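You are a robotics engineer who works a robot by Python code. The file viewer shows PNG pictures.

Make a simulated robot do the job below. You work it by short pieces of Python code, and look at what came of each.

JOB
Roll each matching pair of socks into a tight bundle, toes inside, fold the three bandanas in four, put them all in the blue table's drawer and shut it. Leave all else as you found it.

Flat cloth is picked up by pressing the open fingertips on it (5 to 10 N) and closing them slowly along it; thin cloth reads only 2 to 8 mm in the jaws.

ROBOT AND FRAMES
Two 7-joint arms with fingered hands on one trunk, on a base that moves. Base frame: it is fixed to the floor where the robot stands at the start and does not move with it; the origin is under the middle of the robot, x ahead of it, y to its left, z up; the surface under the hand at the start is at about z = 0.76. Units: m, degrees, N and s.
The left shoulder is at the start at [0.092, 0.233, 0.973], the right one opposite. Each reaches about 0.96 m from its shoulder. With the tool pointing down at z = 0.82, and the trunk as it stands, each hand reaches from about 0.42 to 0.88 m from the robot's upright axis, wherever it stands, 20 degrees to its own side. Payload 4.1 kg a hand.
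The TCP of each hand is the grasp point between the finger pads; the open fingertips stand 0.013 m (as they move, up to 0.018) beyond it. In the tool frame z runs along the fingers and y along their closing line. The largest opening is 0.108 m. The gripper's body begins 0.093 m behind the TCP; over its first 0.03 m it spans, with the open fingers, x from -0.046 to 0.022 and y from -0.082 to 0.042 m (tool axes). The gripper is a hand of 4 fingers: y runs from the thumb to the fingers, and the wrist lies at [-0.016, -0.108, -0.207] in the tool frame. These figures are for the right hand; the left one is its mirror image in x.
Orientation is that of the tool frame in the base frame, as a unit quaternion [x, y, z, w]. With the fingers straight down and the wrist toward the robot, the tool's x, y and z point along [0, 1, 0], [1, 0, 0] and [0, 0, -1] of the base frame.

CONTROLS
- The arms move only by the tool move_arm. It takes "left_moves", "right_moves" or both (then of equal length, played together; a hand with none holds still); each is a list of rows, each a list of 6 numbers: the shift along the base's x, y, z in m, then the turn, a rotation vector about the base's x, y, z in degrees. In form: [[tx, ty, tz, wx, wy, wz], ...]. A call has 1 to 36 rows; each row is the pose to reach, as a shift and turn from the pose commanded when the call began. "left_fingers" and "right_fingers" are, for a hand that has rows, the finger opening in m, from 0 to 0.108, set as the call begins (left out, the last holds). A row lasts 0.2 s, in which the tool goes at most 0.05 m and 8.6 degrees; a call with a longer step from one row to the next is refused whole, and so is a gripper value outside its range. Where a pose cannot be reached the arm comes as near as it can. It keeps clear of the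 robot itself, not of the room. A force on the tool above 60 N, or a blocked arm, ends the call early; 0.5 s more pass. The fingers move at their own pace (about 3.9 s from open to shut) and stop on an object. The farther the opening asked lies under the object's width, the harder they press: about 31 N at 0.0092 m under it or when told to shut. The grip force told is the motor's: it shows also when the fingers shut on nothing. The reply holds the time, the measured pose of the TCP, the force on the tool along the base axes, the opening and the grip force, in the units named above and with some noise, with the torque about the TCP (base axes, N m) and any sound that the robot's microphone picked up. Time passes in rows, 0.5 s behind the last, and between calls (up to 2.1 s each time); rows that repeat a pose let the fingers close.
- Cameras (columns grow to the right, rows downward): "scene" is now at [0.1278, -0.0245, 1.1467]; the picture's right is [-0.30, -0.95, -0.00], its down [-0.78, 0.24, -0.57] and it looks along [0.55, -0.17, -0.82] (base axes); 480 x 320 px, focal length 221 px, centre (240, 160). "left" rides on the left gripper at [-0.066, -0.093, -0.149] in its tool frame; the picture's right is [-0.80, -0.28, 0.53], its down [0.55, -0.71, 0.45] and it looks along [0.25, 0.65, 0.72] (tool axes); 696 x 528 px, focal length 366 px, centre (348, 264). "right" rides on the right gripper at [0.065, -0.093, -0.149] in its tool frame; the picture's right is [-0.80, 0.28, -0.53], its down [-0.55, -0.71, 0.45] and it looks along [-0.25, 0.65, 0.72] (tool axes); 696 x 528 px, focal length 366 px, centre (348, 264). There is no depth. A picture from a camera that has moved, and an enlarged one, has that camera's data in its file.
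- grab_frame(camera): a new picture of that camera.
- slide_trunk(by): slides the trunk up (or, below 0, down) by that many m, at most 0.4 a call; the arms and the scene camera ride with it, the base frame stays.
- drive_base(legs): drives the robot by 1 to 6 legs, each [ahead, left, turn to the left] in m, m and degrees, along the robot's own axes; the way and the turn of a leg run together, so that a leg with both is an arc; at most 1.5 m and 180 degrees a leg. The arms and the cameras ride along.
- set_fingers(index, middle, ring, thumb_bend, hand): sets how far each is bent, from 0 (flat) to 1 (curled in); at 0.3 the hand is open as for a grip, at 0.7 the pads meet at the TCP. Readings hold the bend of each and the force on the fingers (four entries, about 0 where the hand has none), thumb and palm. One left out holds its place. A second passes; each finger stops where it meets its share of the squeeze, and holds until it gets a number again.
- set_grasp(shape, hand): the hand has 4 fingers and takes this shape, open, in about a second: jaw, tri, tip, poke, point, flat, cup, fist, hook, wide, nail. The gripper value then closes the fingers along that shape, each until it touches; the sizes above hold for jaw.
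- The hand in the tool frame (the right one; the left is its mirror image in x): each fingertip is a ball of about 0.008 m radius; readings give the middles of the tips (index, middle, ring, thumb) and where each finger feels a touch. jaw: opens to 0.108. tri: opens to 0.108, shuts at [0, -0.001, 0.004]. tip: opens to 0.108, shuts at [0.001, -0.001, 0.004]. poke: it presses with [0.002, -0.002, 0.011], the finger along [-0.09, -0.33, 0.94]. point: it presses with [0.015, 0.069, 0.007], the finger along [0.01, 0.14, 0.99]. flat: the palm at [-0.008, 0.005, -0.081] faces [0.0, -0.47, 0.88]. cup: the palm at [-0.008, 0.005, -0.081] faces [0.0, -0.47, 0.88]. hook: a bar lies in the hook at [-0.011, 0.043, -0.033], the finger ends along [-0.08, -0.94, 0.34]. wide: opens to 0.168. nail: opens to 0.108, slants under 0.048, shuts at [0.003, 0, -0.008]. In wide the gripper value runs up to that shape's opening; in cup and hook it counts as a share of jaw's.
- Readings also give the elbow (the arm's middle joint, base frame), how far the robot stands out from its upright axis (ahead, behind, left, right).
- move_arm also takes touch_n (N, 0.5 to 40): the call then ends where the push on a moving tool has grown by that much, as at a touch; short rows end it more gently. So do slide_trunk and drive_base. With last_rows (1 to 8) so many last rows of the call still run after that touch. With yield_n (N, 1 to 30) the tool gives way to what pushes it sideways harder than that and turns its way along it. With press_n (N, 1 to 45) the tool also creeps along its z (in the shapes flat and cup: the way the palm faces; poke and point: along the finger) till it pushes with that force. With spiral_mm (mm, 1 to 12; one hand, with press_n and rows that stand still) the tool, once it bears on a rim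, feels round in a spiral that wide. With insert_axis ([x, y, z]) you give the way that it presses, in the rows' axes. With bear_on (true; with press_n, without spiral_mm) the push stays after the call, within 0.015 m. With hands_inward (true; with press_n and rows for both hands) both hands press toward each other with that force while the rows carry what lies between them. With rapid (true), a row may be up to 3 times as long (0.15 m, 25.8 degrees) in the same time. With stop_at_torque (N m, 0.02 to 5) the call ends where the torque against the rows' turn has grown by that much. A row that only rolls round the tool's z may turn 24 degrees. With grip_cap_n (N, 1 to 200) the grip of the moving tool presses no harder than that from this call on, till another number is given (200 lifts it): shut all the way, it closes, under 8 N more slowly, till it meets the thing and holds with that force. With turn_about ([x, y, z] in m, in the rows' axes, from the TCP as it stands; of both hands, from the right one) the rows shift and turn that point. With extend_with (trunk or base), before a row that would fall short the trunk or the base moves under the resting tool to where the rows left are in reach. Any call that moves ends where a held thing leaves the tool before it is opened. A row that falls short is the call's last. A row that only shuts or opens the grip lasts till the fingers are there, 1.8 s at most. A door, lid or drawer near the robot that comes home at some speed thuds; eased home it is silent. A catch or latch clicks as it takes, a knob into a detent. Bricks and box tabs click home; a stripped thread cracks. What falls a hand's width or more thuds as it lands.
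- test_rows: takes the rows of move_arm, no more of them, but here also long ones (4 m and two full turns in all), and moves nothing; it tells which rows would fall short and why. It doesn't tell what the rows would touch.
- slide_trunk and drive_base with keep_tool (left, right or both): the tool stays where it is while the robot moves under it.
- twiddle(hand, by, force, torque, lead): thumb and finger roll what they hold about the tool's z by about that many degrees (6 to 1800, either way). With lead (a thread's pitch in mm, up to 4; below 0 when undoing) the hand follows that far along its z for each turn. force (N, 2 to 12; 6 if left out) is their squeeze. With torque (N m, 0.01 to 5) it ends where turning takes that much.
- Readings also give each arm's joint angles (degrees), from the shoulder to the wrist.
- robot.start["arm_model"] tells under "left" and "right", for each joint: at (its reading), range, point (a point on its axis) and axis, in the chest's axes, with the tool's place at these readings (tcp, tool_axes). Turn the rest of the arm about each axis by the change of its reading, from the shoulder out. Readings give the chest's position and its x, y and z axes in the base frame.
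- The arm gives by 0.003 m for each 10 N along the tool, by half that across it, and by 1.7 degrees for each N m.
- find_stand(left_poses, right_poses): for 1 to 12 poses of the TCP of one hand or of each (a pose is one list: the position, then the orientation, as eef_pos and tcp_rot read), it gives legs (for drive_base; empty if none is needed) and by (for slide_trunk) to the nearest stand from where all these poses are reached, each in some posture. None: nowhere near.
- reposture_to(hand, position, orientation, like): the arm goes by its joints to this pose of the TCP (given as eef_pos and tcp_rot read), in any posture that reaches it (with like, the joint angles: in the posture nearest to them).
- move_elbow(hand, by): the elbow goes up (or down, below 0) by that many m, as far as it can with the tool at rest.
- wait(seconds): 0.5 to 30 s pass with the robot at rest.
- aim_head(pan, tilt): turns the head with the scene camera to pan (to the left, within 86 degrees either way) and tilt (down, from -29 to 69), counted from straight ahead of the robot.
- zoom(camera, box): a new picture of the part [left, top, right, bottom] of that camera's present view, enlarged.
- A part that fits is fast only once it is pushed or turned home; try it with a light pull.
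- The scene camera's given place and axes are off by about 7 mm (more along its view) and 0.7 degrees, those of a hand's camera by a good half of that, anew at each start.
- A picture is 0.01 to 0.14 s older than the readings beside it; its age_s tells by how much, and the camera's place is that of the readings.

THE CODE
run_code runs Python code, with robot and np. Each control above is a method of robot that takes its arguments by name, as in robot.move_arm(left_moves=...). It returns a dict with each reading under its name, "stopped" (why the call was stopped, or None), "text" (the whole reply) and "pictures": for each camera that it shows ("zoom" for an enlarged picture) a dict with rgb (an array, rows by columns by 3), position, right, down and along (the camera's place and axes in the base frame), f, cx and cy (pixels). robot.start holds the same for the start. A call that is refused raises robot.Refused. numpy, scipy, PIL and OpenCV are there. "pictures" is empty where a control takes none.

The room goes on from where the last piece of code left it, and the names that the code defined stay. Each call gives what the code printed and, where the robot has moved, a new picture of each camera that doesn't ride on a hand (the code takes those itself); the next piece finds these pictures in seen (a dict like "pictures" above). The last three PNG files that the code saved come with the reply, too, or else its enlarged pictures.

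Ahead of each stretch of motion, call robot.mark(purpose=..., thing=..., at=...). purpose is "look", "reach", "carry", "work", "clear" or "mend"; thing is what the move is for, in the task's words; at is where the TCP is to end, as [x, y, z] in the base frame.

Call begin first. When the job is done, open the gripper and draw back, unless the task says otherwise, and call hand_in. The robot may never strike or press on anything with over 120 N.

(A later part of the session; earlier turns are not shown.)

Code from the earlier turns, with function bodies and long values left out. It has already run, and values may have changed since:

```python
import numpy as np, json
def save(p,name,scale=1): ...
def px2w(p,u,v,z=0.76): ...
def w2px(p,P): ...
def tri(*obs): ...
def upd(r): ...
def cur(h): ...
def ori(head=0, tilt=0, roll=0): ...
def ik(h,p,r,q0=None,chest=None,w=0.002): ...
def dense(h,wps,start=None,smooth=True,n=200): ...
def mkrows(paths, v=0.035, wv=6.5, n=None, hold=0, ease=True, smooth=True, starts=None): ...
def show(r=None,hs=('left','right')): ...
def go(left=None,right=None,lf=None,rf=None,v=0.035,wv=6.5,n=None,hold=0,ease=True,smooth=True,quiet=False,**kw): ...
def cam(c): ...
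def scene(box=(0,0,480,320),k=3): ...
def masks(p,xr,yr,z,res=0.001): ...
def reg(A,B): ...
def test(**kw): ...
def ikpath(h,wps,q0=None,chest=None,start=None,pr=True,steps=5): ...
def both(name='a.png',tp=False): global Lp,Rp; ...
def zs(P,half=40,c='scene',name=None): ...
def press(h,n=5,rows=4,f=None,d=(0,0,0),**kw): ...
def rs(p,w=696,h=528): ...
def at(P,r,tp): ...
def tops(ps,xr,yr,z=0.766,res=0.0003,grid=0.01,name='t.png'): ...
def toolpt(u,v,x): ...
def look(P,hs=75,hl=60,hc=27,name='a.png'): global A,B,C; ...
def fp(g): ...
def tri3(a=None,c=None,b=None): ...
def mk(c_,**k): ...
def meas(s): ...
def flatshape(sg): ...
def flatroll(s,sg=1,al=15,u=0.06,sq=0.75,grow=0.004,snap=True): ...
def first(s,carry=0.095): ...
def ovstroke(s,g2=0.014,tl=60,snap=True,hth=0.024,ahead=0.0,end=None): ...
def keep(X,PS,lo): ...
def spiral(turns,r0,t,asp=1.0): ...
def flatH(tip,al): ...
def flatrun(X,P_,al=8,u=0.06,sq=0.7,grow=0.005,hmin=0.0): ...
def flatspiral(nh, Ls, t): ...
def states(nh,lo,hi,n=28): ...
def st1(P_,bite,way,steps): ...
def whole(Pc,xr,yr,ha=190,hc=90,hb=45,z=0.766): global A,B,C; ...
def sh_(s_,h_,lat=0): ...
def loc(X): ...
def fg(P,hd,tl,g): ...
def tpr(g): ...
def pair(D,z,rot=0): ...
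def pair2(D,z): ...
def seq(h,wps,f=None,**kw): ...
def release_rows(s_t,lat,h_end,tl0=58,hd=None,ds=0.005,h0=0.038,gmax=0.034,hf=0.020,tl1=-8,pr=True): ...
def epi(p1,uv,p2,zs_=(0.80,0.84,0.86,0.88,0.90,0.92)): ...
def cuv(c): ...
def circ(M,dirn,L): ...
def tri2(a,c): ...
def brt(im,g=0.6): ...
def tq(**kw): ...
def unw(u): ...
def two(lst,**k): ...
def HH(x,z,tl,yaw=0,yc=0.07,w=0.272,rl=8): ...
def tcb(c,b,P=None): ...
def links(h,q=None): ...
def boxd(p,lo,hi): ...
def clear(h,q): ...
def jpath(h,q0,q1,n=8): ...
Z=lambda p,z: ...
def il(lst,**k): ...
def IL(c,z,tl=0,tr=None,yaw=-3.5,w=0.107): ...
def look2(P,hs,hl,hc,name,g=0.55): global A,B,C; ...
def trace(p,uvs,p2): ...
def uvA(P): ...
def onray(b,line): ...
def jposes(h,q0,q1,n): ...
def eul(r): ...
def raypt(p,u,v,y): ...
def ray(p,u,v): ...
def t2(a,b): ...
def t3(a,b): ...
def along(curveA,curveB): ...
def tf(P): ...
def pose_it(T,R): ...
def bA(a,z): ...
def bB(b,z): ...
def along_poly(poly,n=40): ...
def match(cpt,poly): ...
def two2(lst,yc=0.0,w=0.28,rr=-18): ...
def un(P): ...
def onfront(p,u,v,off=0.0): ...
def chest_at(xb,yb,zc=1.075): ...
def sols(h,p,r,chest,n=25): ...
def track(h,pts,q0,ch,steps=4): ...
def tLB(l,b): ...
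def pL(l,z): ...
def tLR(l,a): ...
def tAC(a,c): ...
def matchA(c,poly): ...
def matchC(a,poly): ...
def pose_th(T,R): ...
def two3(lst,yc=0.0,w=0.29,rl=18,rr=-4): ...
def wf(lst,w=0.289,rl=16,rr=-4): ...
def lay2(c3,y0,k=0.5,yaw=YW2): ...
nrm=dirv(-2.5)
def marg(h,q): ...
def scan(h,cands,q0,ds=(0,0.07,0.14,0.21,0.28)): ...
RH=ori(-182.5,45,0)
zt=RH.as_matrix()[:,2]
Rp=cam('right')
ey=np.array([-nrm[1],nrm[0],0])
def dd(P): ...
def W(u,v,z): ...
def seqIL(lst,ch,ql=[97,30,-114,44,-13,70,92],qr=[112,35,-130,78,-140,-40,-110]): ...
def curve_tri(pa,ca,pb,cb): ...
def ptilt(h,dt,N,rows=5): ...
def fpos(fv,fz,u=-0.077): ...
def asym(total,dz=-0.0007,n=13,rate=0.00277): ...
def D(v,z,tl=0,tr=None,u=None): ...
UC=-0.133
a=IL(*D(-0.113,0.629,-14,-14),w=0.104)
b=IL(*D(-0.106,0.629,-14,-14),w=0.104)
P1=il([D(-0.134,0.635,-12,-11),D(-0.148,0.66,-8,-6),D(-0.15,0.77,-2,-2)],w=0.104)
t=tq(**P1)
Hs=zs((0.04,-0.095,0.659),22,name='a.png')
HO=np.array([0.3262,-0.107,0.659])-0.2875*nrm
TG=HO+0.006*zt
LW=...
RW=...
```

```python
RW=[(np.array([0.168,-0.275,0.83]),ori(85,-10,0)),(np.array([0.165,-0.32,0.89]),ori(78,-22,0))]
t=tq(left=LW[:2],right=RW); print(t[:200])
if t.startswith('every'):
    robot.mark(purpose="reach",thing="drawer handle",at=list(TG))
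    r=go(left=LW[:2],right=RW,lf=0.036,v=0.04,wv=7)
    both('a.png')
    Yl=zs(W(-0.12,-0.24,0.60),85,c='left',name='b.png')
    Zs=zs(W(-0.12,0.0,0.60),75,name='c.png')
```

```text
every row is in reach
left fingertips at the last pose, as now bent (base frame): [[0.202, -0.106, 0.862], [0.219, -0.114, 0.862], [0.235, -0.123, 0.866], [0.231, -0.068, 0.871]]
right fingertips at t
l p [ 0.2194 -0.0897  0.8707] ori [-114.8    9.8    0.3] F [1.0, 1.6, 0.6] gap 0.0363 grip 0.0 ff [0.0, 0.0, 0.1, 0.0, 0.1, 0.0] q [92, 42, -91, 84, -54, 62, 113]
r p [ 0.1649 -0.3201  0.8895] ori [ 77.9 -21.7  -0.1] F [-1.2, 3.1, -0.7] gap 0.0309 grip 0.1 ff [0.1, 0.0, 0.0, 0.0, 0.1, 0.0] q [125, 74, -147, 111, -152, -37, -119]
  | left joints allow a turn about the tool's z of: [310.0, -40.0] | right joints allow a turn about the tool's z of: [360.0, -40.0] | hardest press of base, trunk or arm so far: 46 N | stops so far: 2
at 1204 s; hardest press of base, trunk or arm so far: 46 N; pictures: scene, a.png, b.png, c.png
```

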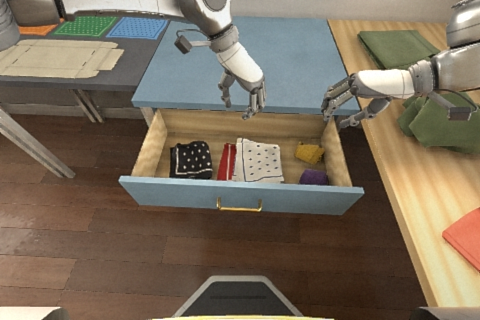

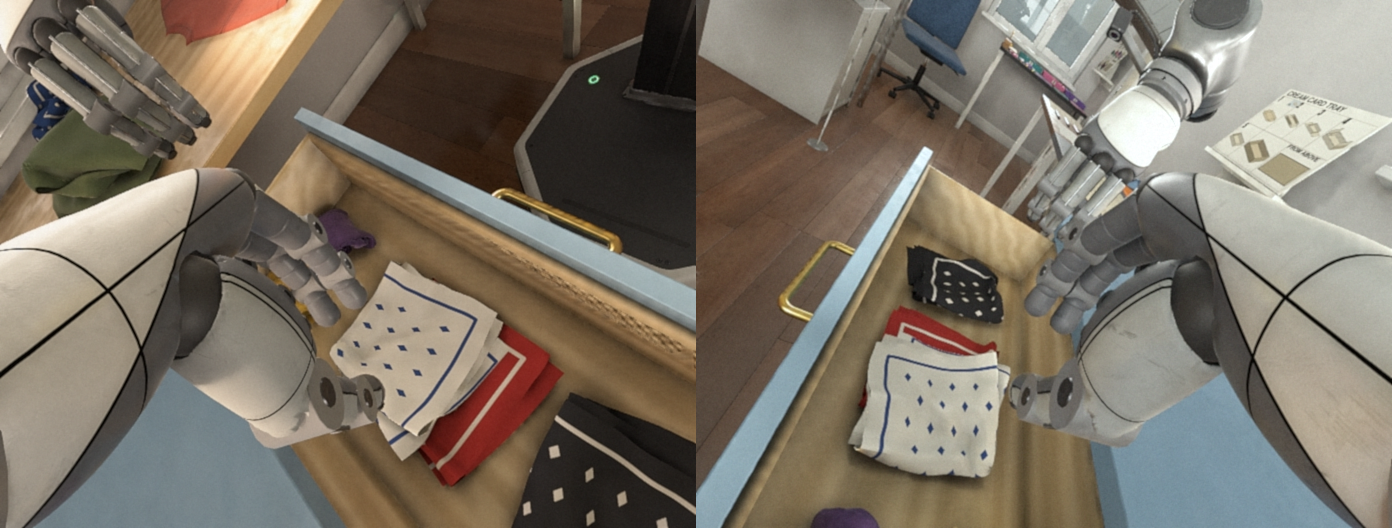

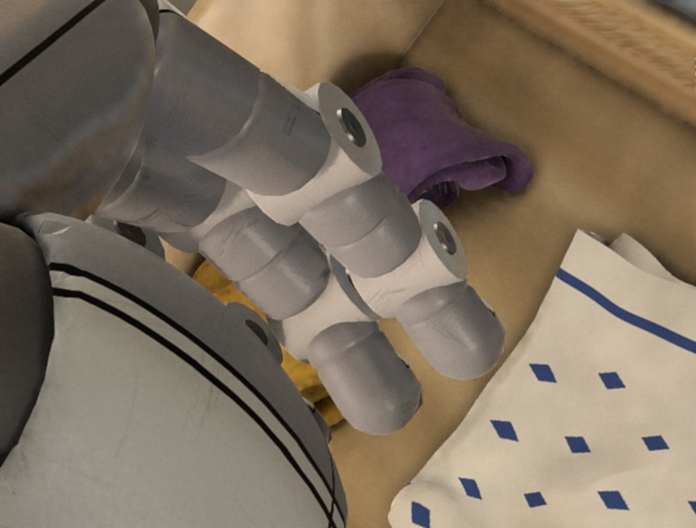

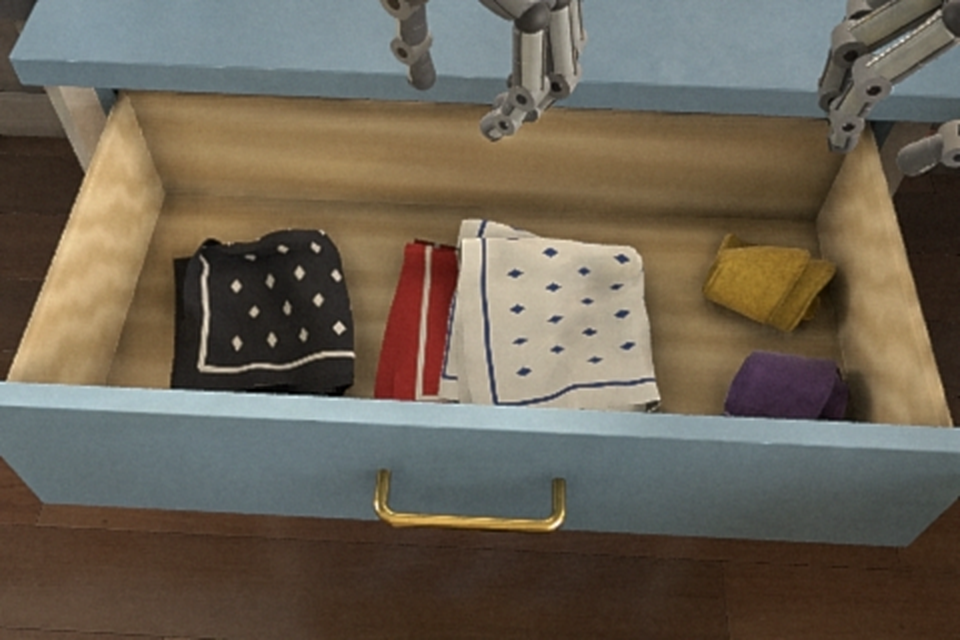

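```python
Ys=zs(W(-0.10,-0.24,0.60),22,name='a.png')
z=zs(W(-0.13,0.18,0.60),55,c='right'); save(dict(z,rgb=brt(z['rgb'],0.5)),'b.png')
z=zs(W(-0.13,0.0,0.60),110,c='left'); Zl=z; save(dict(z,rgb=brt(z['rgb'],0.9)),'c.png')
```

```text
at 1204 s; hardest press of base, trunk or arm so far: 46 N; pictures: a.png, b.png, c.png
```

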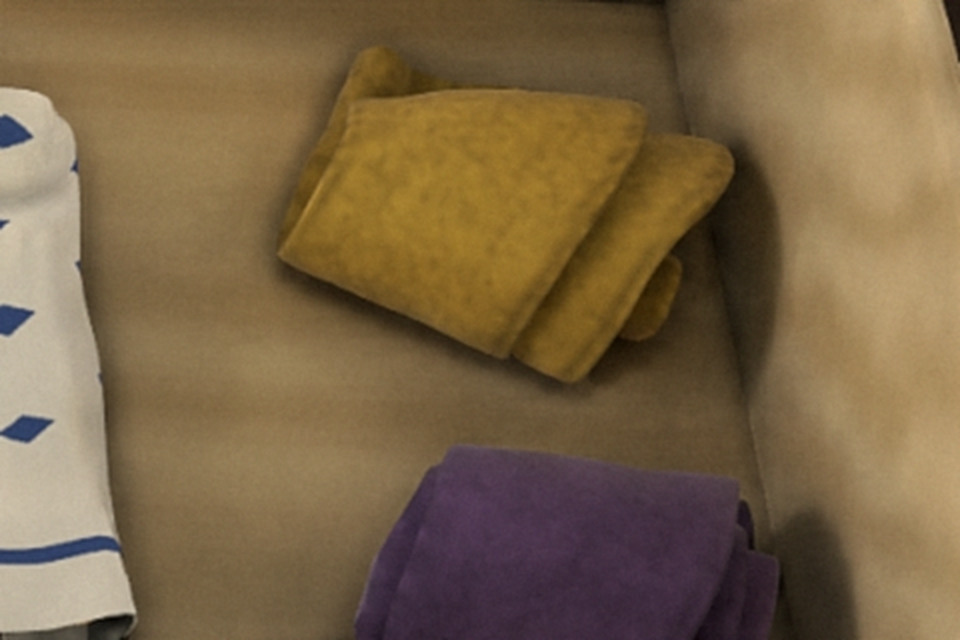

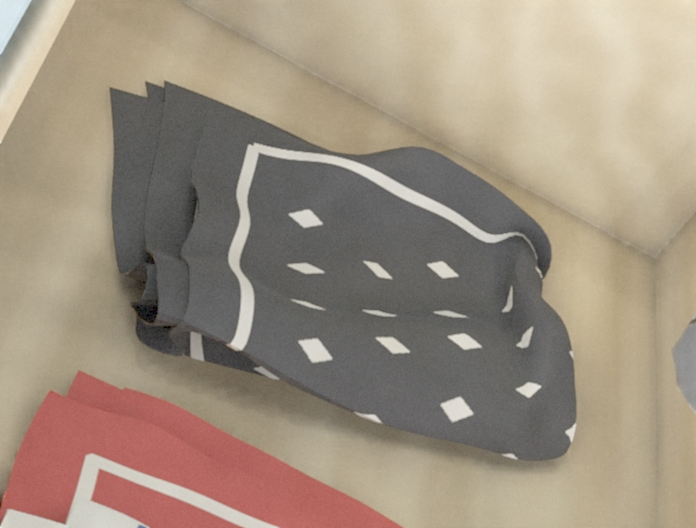

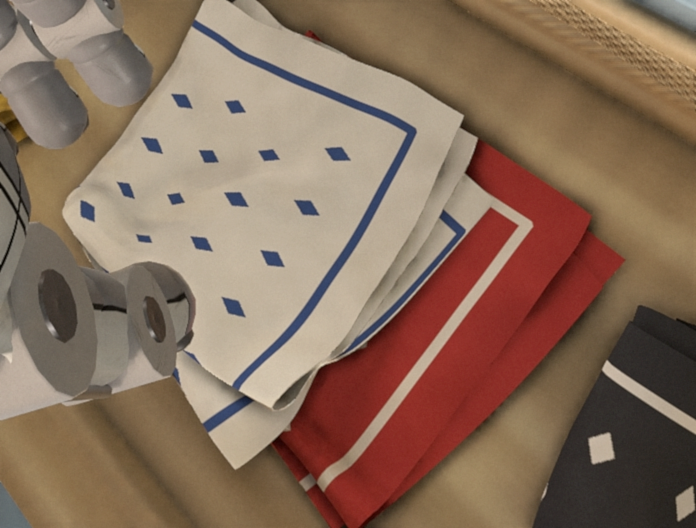

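```python
Zr=zs(W(-0.13,0.18,0.60),55,c='right')
Zs=zs(W(-0.12,0.18,0.60),24); save(dict(Zs,rgb=brt(Zs['rgb'],0.55)),'a.png',2)
Lp=cam('left')
for n,o in (('d_front',[(Zr,315,350),(Lp,555,452)]),('d2',[(Zr,392,345),(Lp,556,497)]),('stripe top',[(Zr,240,345),(Lp,558,417)]),('d3',[(Zr,306,305),(Lp,590,474)])):
    X=tri(*o); print(n,dd(X[0]),X[1])
z=zs(W(-0.17,0.13,0.60),70,c='left'); save(dict(z,rgb=brt(z['rgb'],0.5)),'b.png')
```

```text
d_front [-0.1392  0.117   0.6089] [0.0008, 0.0008]
d2 [-0.1102  0.1378  0.6084] [0.0007, 0.0007]
stripe top [-0.1657  0.1024  0.6099] [0.0018, 0.0018]
d3 [-0.1432  0.1466  0.6009] [0.0009, 0.0009]
at 1204 s; hardest press of base, trunk or arm so far: 46 N; pictures: a.png, b.png
```

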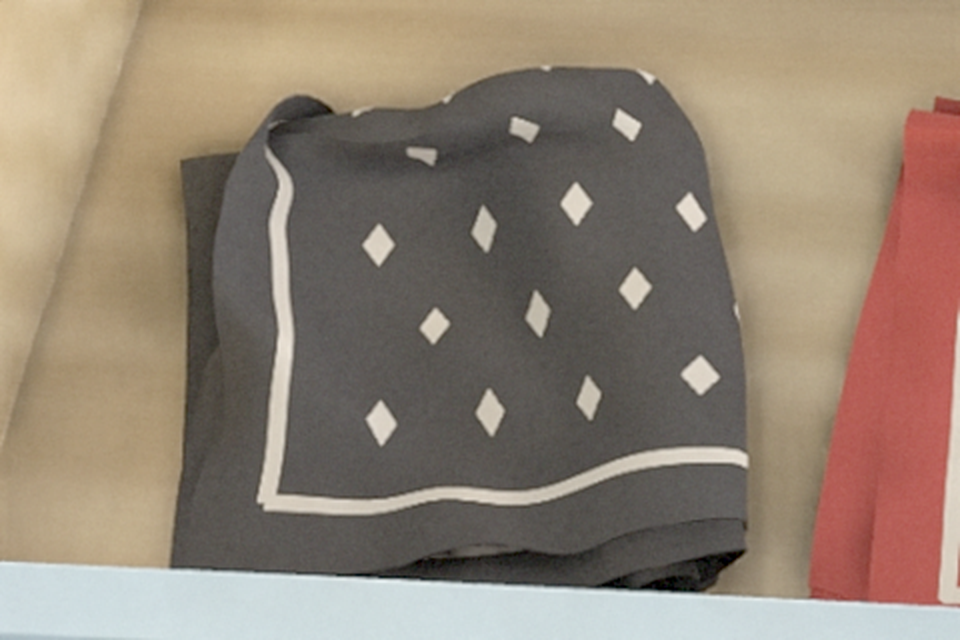

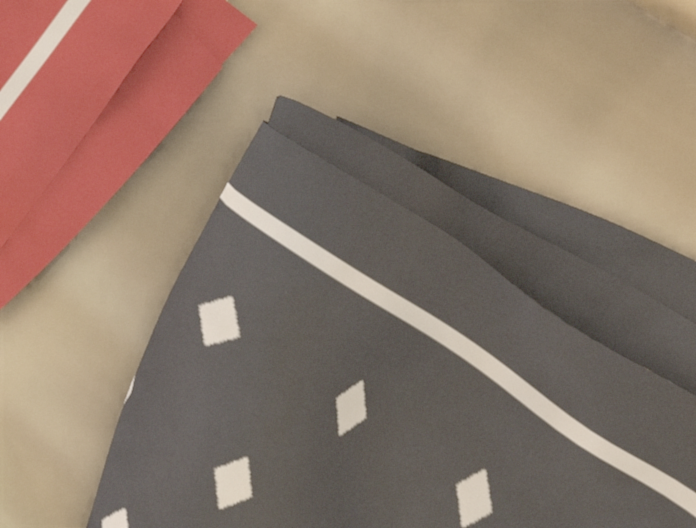

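```python
t=tq(left=LW[2:]); print(t[:40])
r=go(left=LW[2:],v=0.04,wv=7)
Lp=cam('left'); save(Lp,'a.png')
print([np.round(w2px(Lp,HO+ey*s)) for s in (-0.03,0,0.03,0.06)])
```

```text
every row is in reach
left fingertips at
l p [-0.0061 -0.0931  0.7035] ori [177.2  45.2  -0.5] F [0.2, -0.8, 1.1] gap 0.0363 grip 0.1 ff [0.0, 0.0, 0.0, 0.1, 0.0, 0.0] q [98, 13, -108, 123, -113, 62, 134]
  | left joints allow a turn about the tool's z of: [40.0, -70.0] | hardest press of base, trunk or arm so far: 46 N | stops so far: 2
[array([364., 394.]), array([403., 372.]), array([445., 348.]), array([489., 322.])]
at 1207 s; hardest press of base, trunk or arm so far: 46 N; pictures: scene, a.png
```

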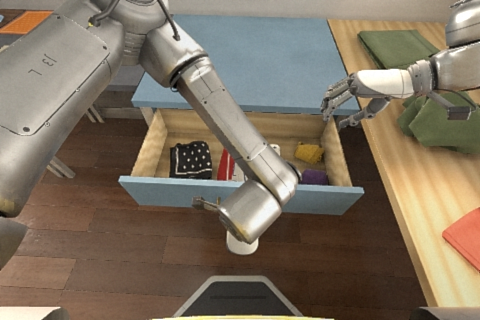

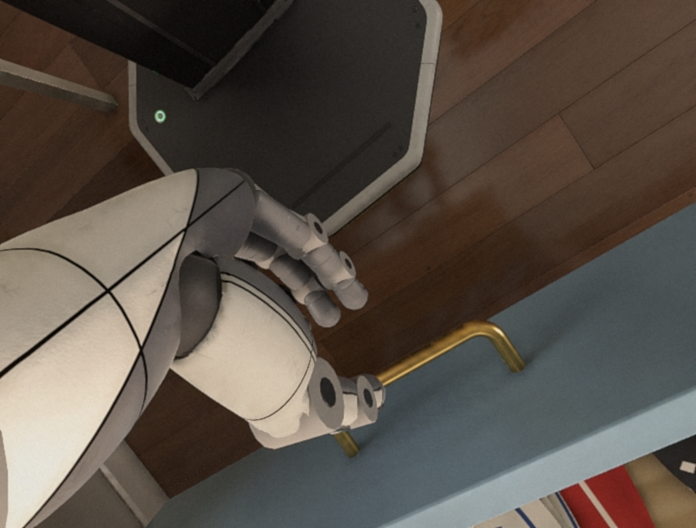

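```python
r=go(left=[(TG,RH)],lf=0.026,v=0.016,quiet=True)
r=upd(robot.move_arm(left_moves=[[0]*6]*3,left_fingers=0.0,grip_cap_n=25)); show(r,('left',)); print(r.get('left_touch'))
robot.mark(purpose="work",thing="drawer",at=[0.333,-0.107,0.654])
u_=np.arange(1,21)/20; ds=0.255*(3*u_**2-2*u_**3)
rows=[list(nrm*d)+[0,0,0] for d in ds]
t=robot.test_rows(left_moves=rows)['text']; print(t[:30])
if t.startswith('every'):
    r=upd(robot.move_arm(left_moves=rows)); show(r,('left',)); print(r['stopped'])
    both('a.png')
```

```text
l p [ 0.0458 -0.0946  0.6536] ori [177.8  45.    0.2] F [3.6, -2.8, 1.4] gap 0.0 grip 25.0 ff [15.0, 4.5, 1.6, 0.0, 22.1, 0.0] q [94, 14, -113, 113, -114, 56, 124]
  | left joints allow a turn about the tool's z of: [50.0, -70.0] | hardest press of base, trunk or arm so far: 46 N | stops so far: 2
[[-0.0094, 0.0039, -0.0048], [0.0079, 0.0018, -0.0027], [0.0281, 0.0041, -0.0064], [-0.0015, -0.0027, -0.0055]]
every row is in reach
left fin
l p [ 0.292  -0.1064  0.6507] ori [177.8  44.8   0.3] F [-14.7, -3.6, -4.2] gap 0.0 grip 25.0 ff [10.8, 22.6, 0.5, 0.1, 0.0, 0.0] q [88, 20, -110, 71, -86, 51, 67]
  | left joints allow a turn about the tool's z of: [90.0, -110.0] | hardest press of base, trunk or arm so far: 46 N | stops so far: 2
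None
at 1215 s; hardest press of base, trunk or arm so far: 46 N; pictures: scene, a.png
```

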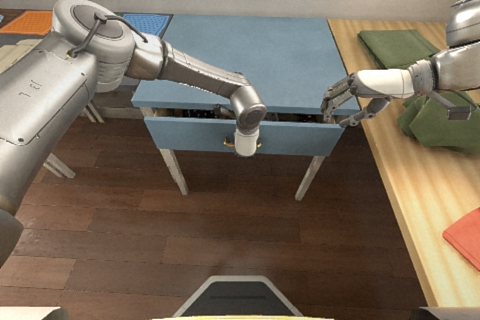

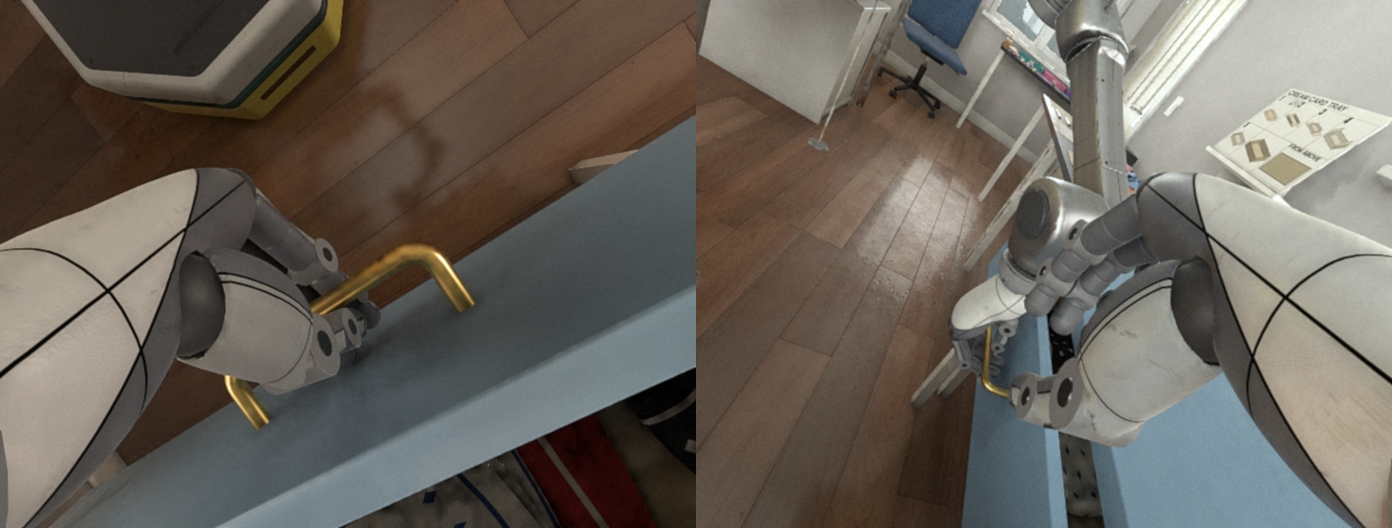

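```python
rows=[list(nrm*d)+[0,0,0] for d in np.linspace(0.005,0.075,15)]
r=upd(robot.move_arm(left_moves=rows,touch_n=12)); show(r,('left',)); print(r['stopped']); print([k for k in r if 'sound' in k.lower() or 'heard' in k.lower()], r['text'][-400:])
both('a.png'); zs((0.355,-0.11,0.70),50,name='b.png')
```

```text
STOPPED: stopped in row 14 (left hand): the force on the tool changed by as much as was asked; the commanded pose now lies on the row's line, as far along as the tool got
l p [ 0.3488 -0.1089  0.649 ] ori [177.8  44.6   0.1] F [-5.6, -0.8, 1.1] gap 0.0 grip 25.6 ff [3.9, 5.2, 0.0, 0.0, 0.1, 0.1] q [85, 17, -107, 57, -81, 54, 54]
  | left joints allow a turn about the tool's z of: [100.0, -70.0] | heard: thud | hardest press of base, trunk or arm so far: 46 N | stops so far: 2 | stopped in row 14 (left hand): the force on the tool changed by as much as was asked; the commanded pose now lies on the row's line, as far along as the tool got
stopped in row 14 (left hand): the force on the tool changed by as much as was asked; the commanded pose now lies on the row's line, as far along as the tool got
['heard'] 0.58]
chest position: [-0.3389, -0.0956, 1.0742]
chest axes: [[1.0, 0.0001, -0.0046], [-0.0001, 1.0, 0.0014], [0.0046, -0.0014, 1.0]]
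head pan, tilt: [0.0, 54.9]
heard: thud
hardest press of base, trunk or arm so far: 46 N
stops so far: 2
stopped in row 14 (left hand): the force on the tool changed by as much as was asked; the commanded pose now lies on the row's line, as far along as the tool got
at 1219 s; hardest press of base, trunk or arm so far: 46 N; pictures: scene, a.png, b.png
```

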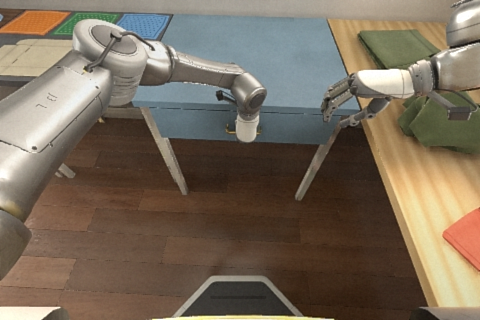

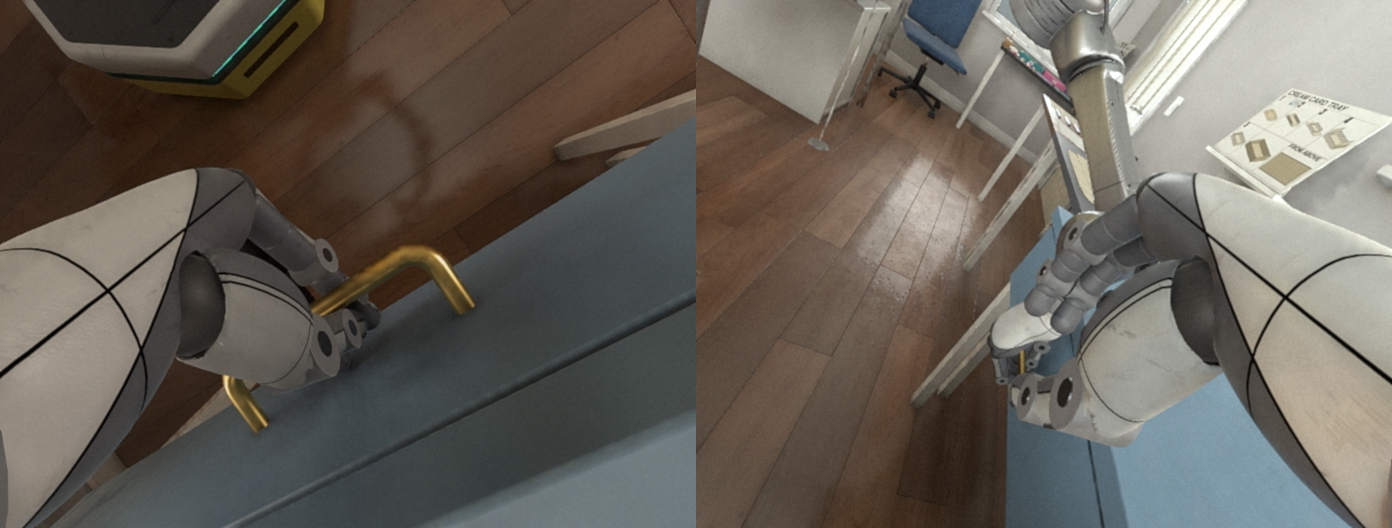

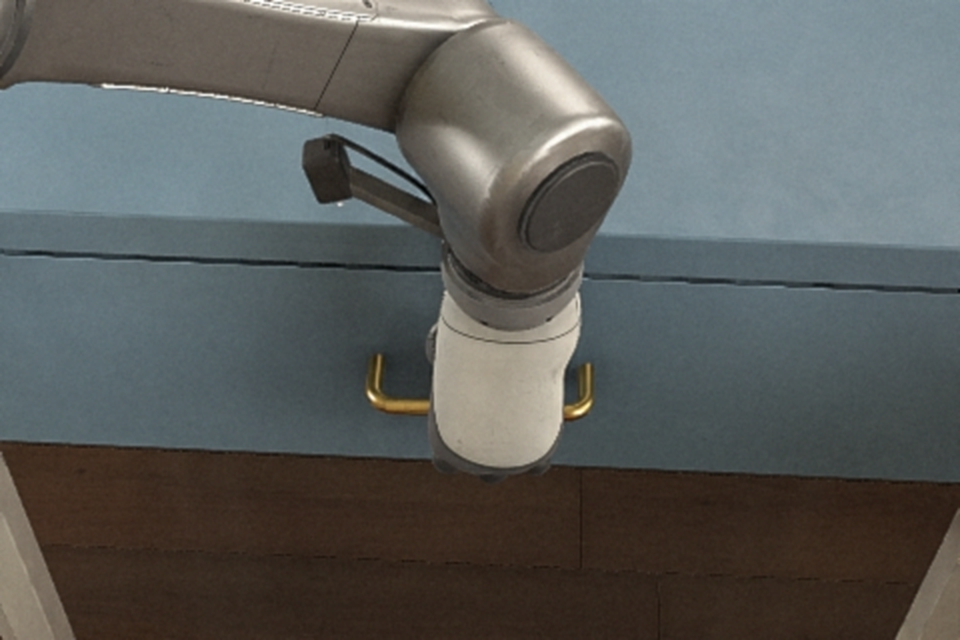

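```python
pl,rl=cur('left')
END=np.array([0.17,-0.03,0.86])
robot.mark(purpose="clear",thing="drawer handle",at=list(END))
r=go(left=[(pl-0.016*zt,rl)],lf=0.028,n=6,ease=False)
r=go(left=[(pl-0.07*zt,RH),(np.array([0.235,-0.085,0.78]),ori(-172,38,0)),(END,ori(-150,25,0))],v=0.035)
Fz=zs((0.355,-0.11,0.70),72,name='a.png')
print([dd(onfront(Fz,*np.array(w2px(Fz,W(-0.002,v,0.734))))) for v in (0,)])
Hs=zs((0.326,-0.107,0.659),20,name='b.png'); print(np.round(np.array(w2px(Hs,[0.3262,-0.107,0.659]))*2))
z=zs((0.355,-0.11,0.72),120,c='right',name='c.png')
```

```text
l p [ 0.3364 -0.1094  0.661 ] ori [177.7  44.4   0.1] F [-4.9, 1.5, -0.6] gap 0.03 grip 0.1 ff [0.0, 0.1, 0.1, 0.1, 5.1, 0.0] q [87, 19, -107, 61, -82, 54, 56]
  | left joints allow a turn about the tool's z of: [100.0, -70.0] | hardest press of base, trunk or arm so far: 46 N | stops so far: 2
l p [ 0.1722 -0.0291  0.8603] ori [-150.    25.3   -0.1] F [-0.3, -0.4, 0.6] gap 0.0279 grip 0.0 ff [0.0, 0.0, 0.1, 0.1, 0.1, 0.1] q [101, 45, -101, 99, -62, 66, 92]
  | left joints allow a turn about the tool's z of: [350.0, -60.0] | hardest press of base, trunk or arm so far: 46 N | stops so far: 2
[array([-0.0024, -0.    ,  0.7344])]
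[480. 320.]
at 1224 s; hardest press of base, trunk or arm so far: 46 N; pictures: scene, a.png, b.png, c.png
```

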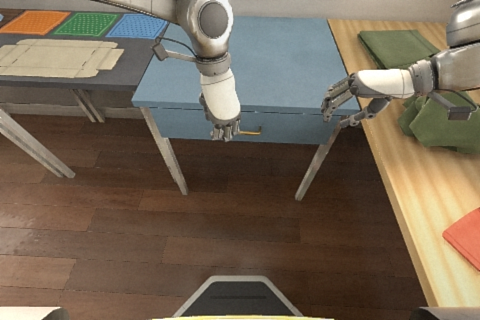

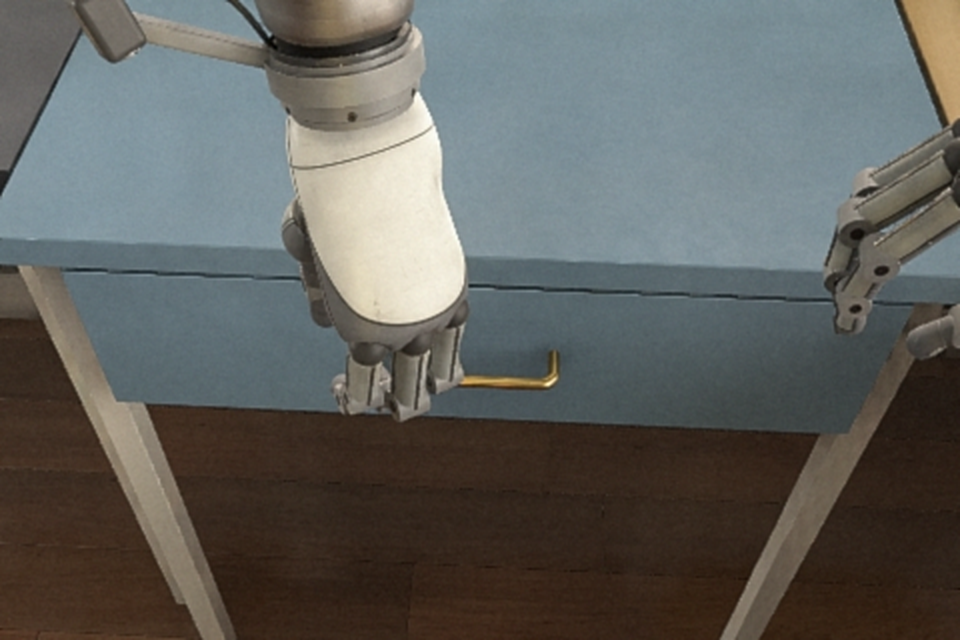

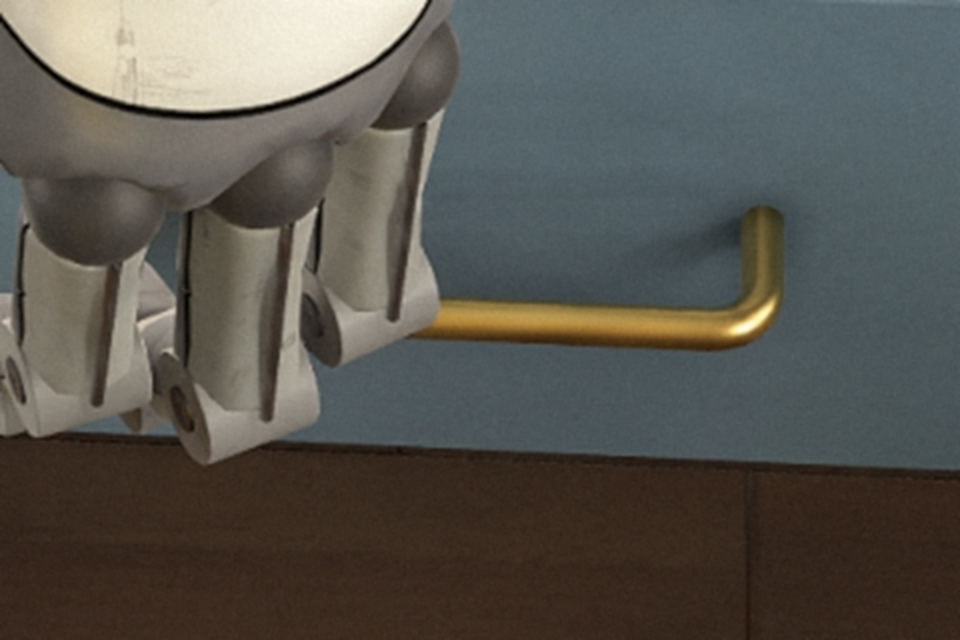

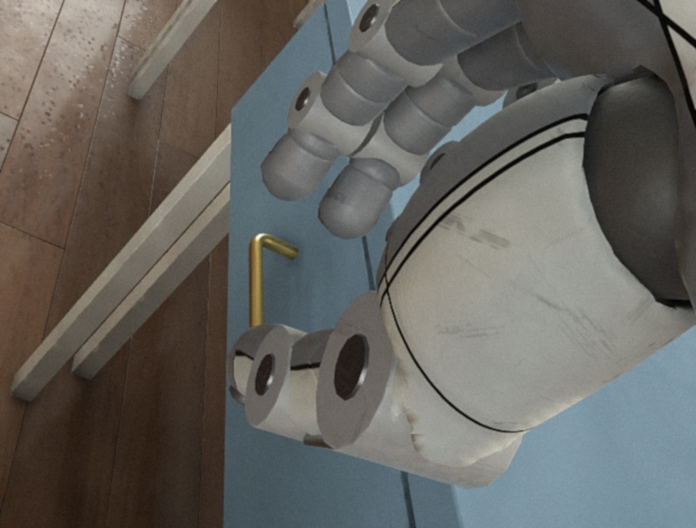

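Request:
hand_in()

```text
Handed in.
```

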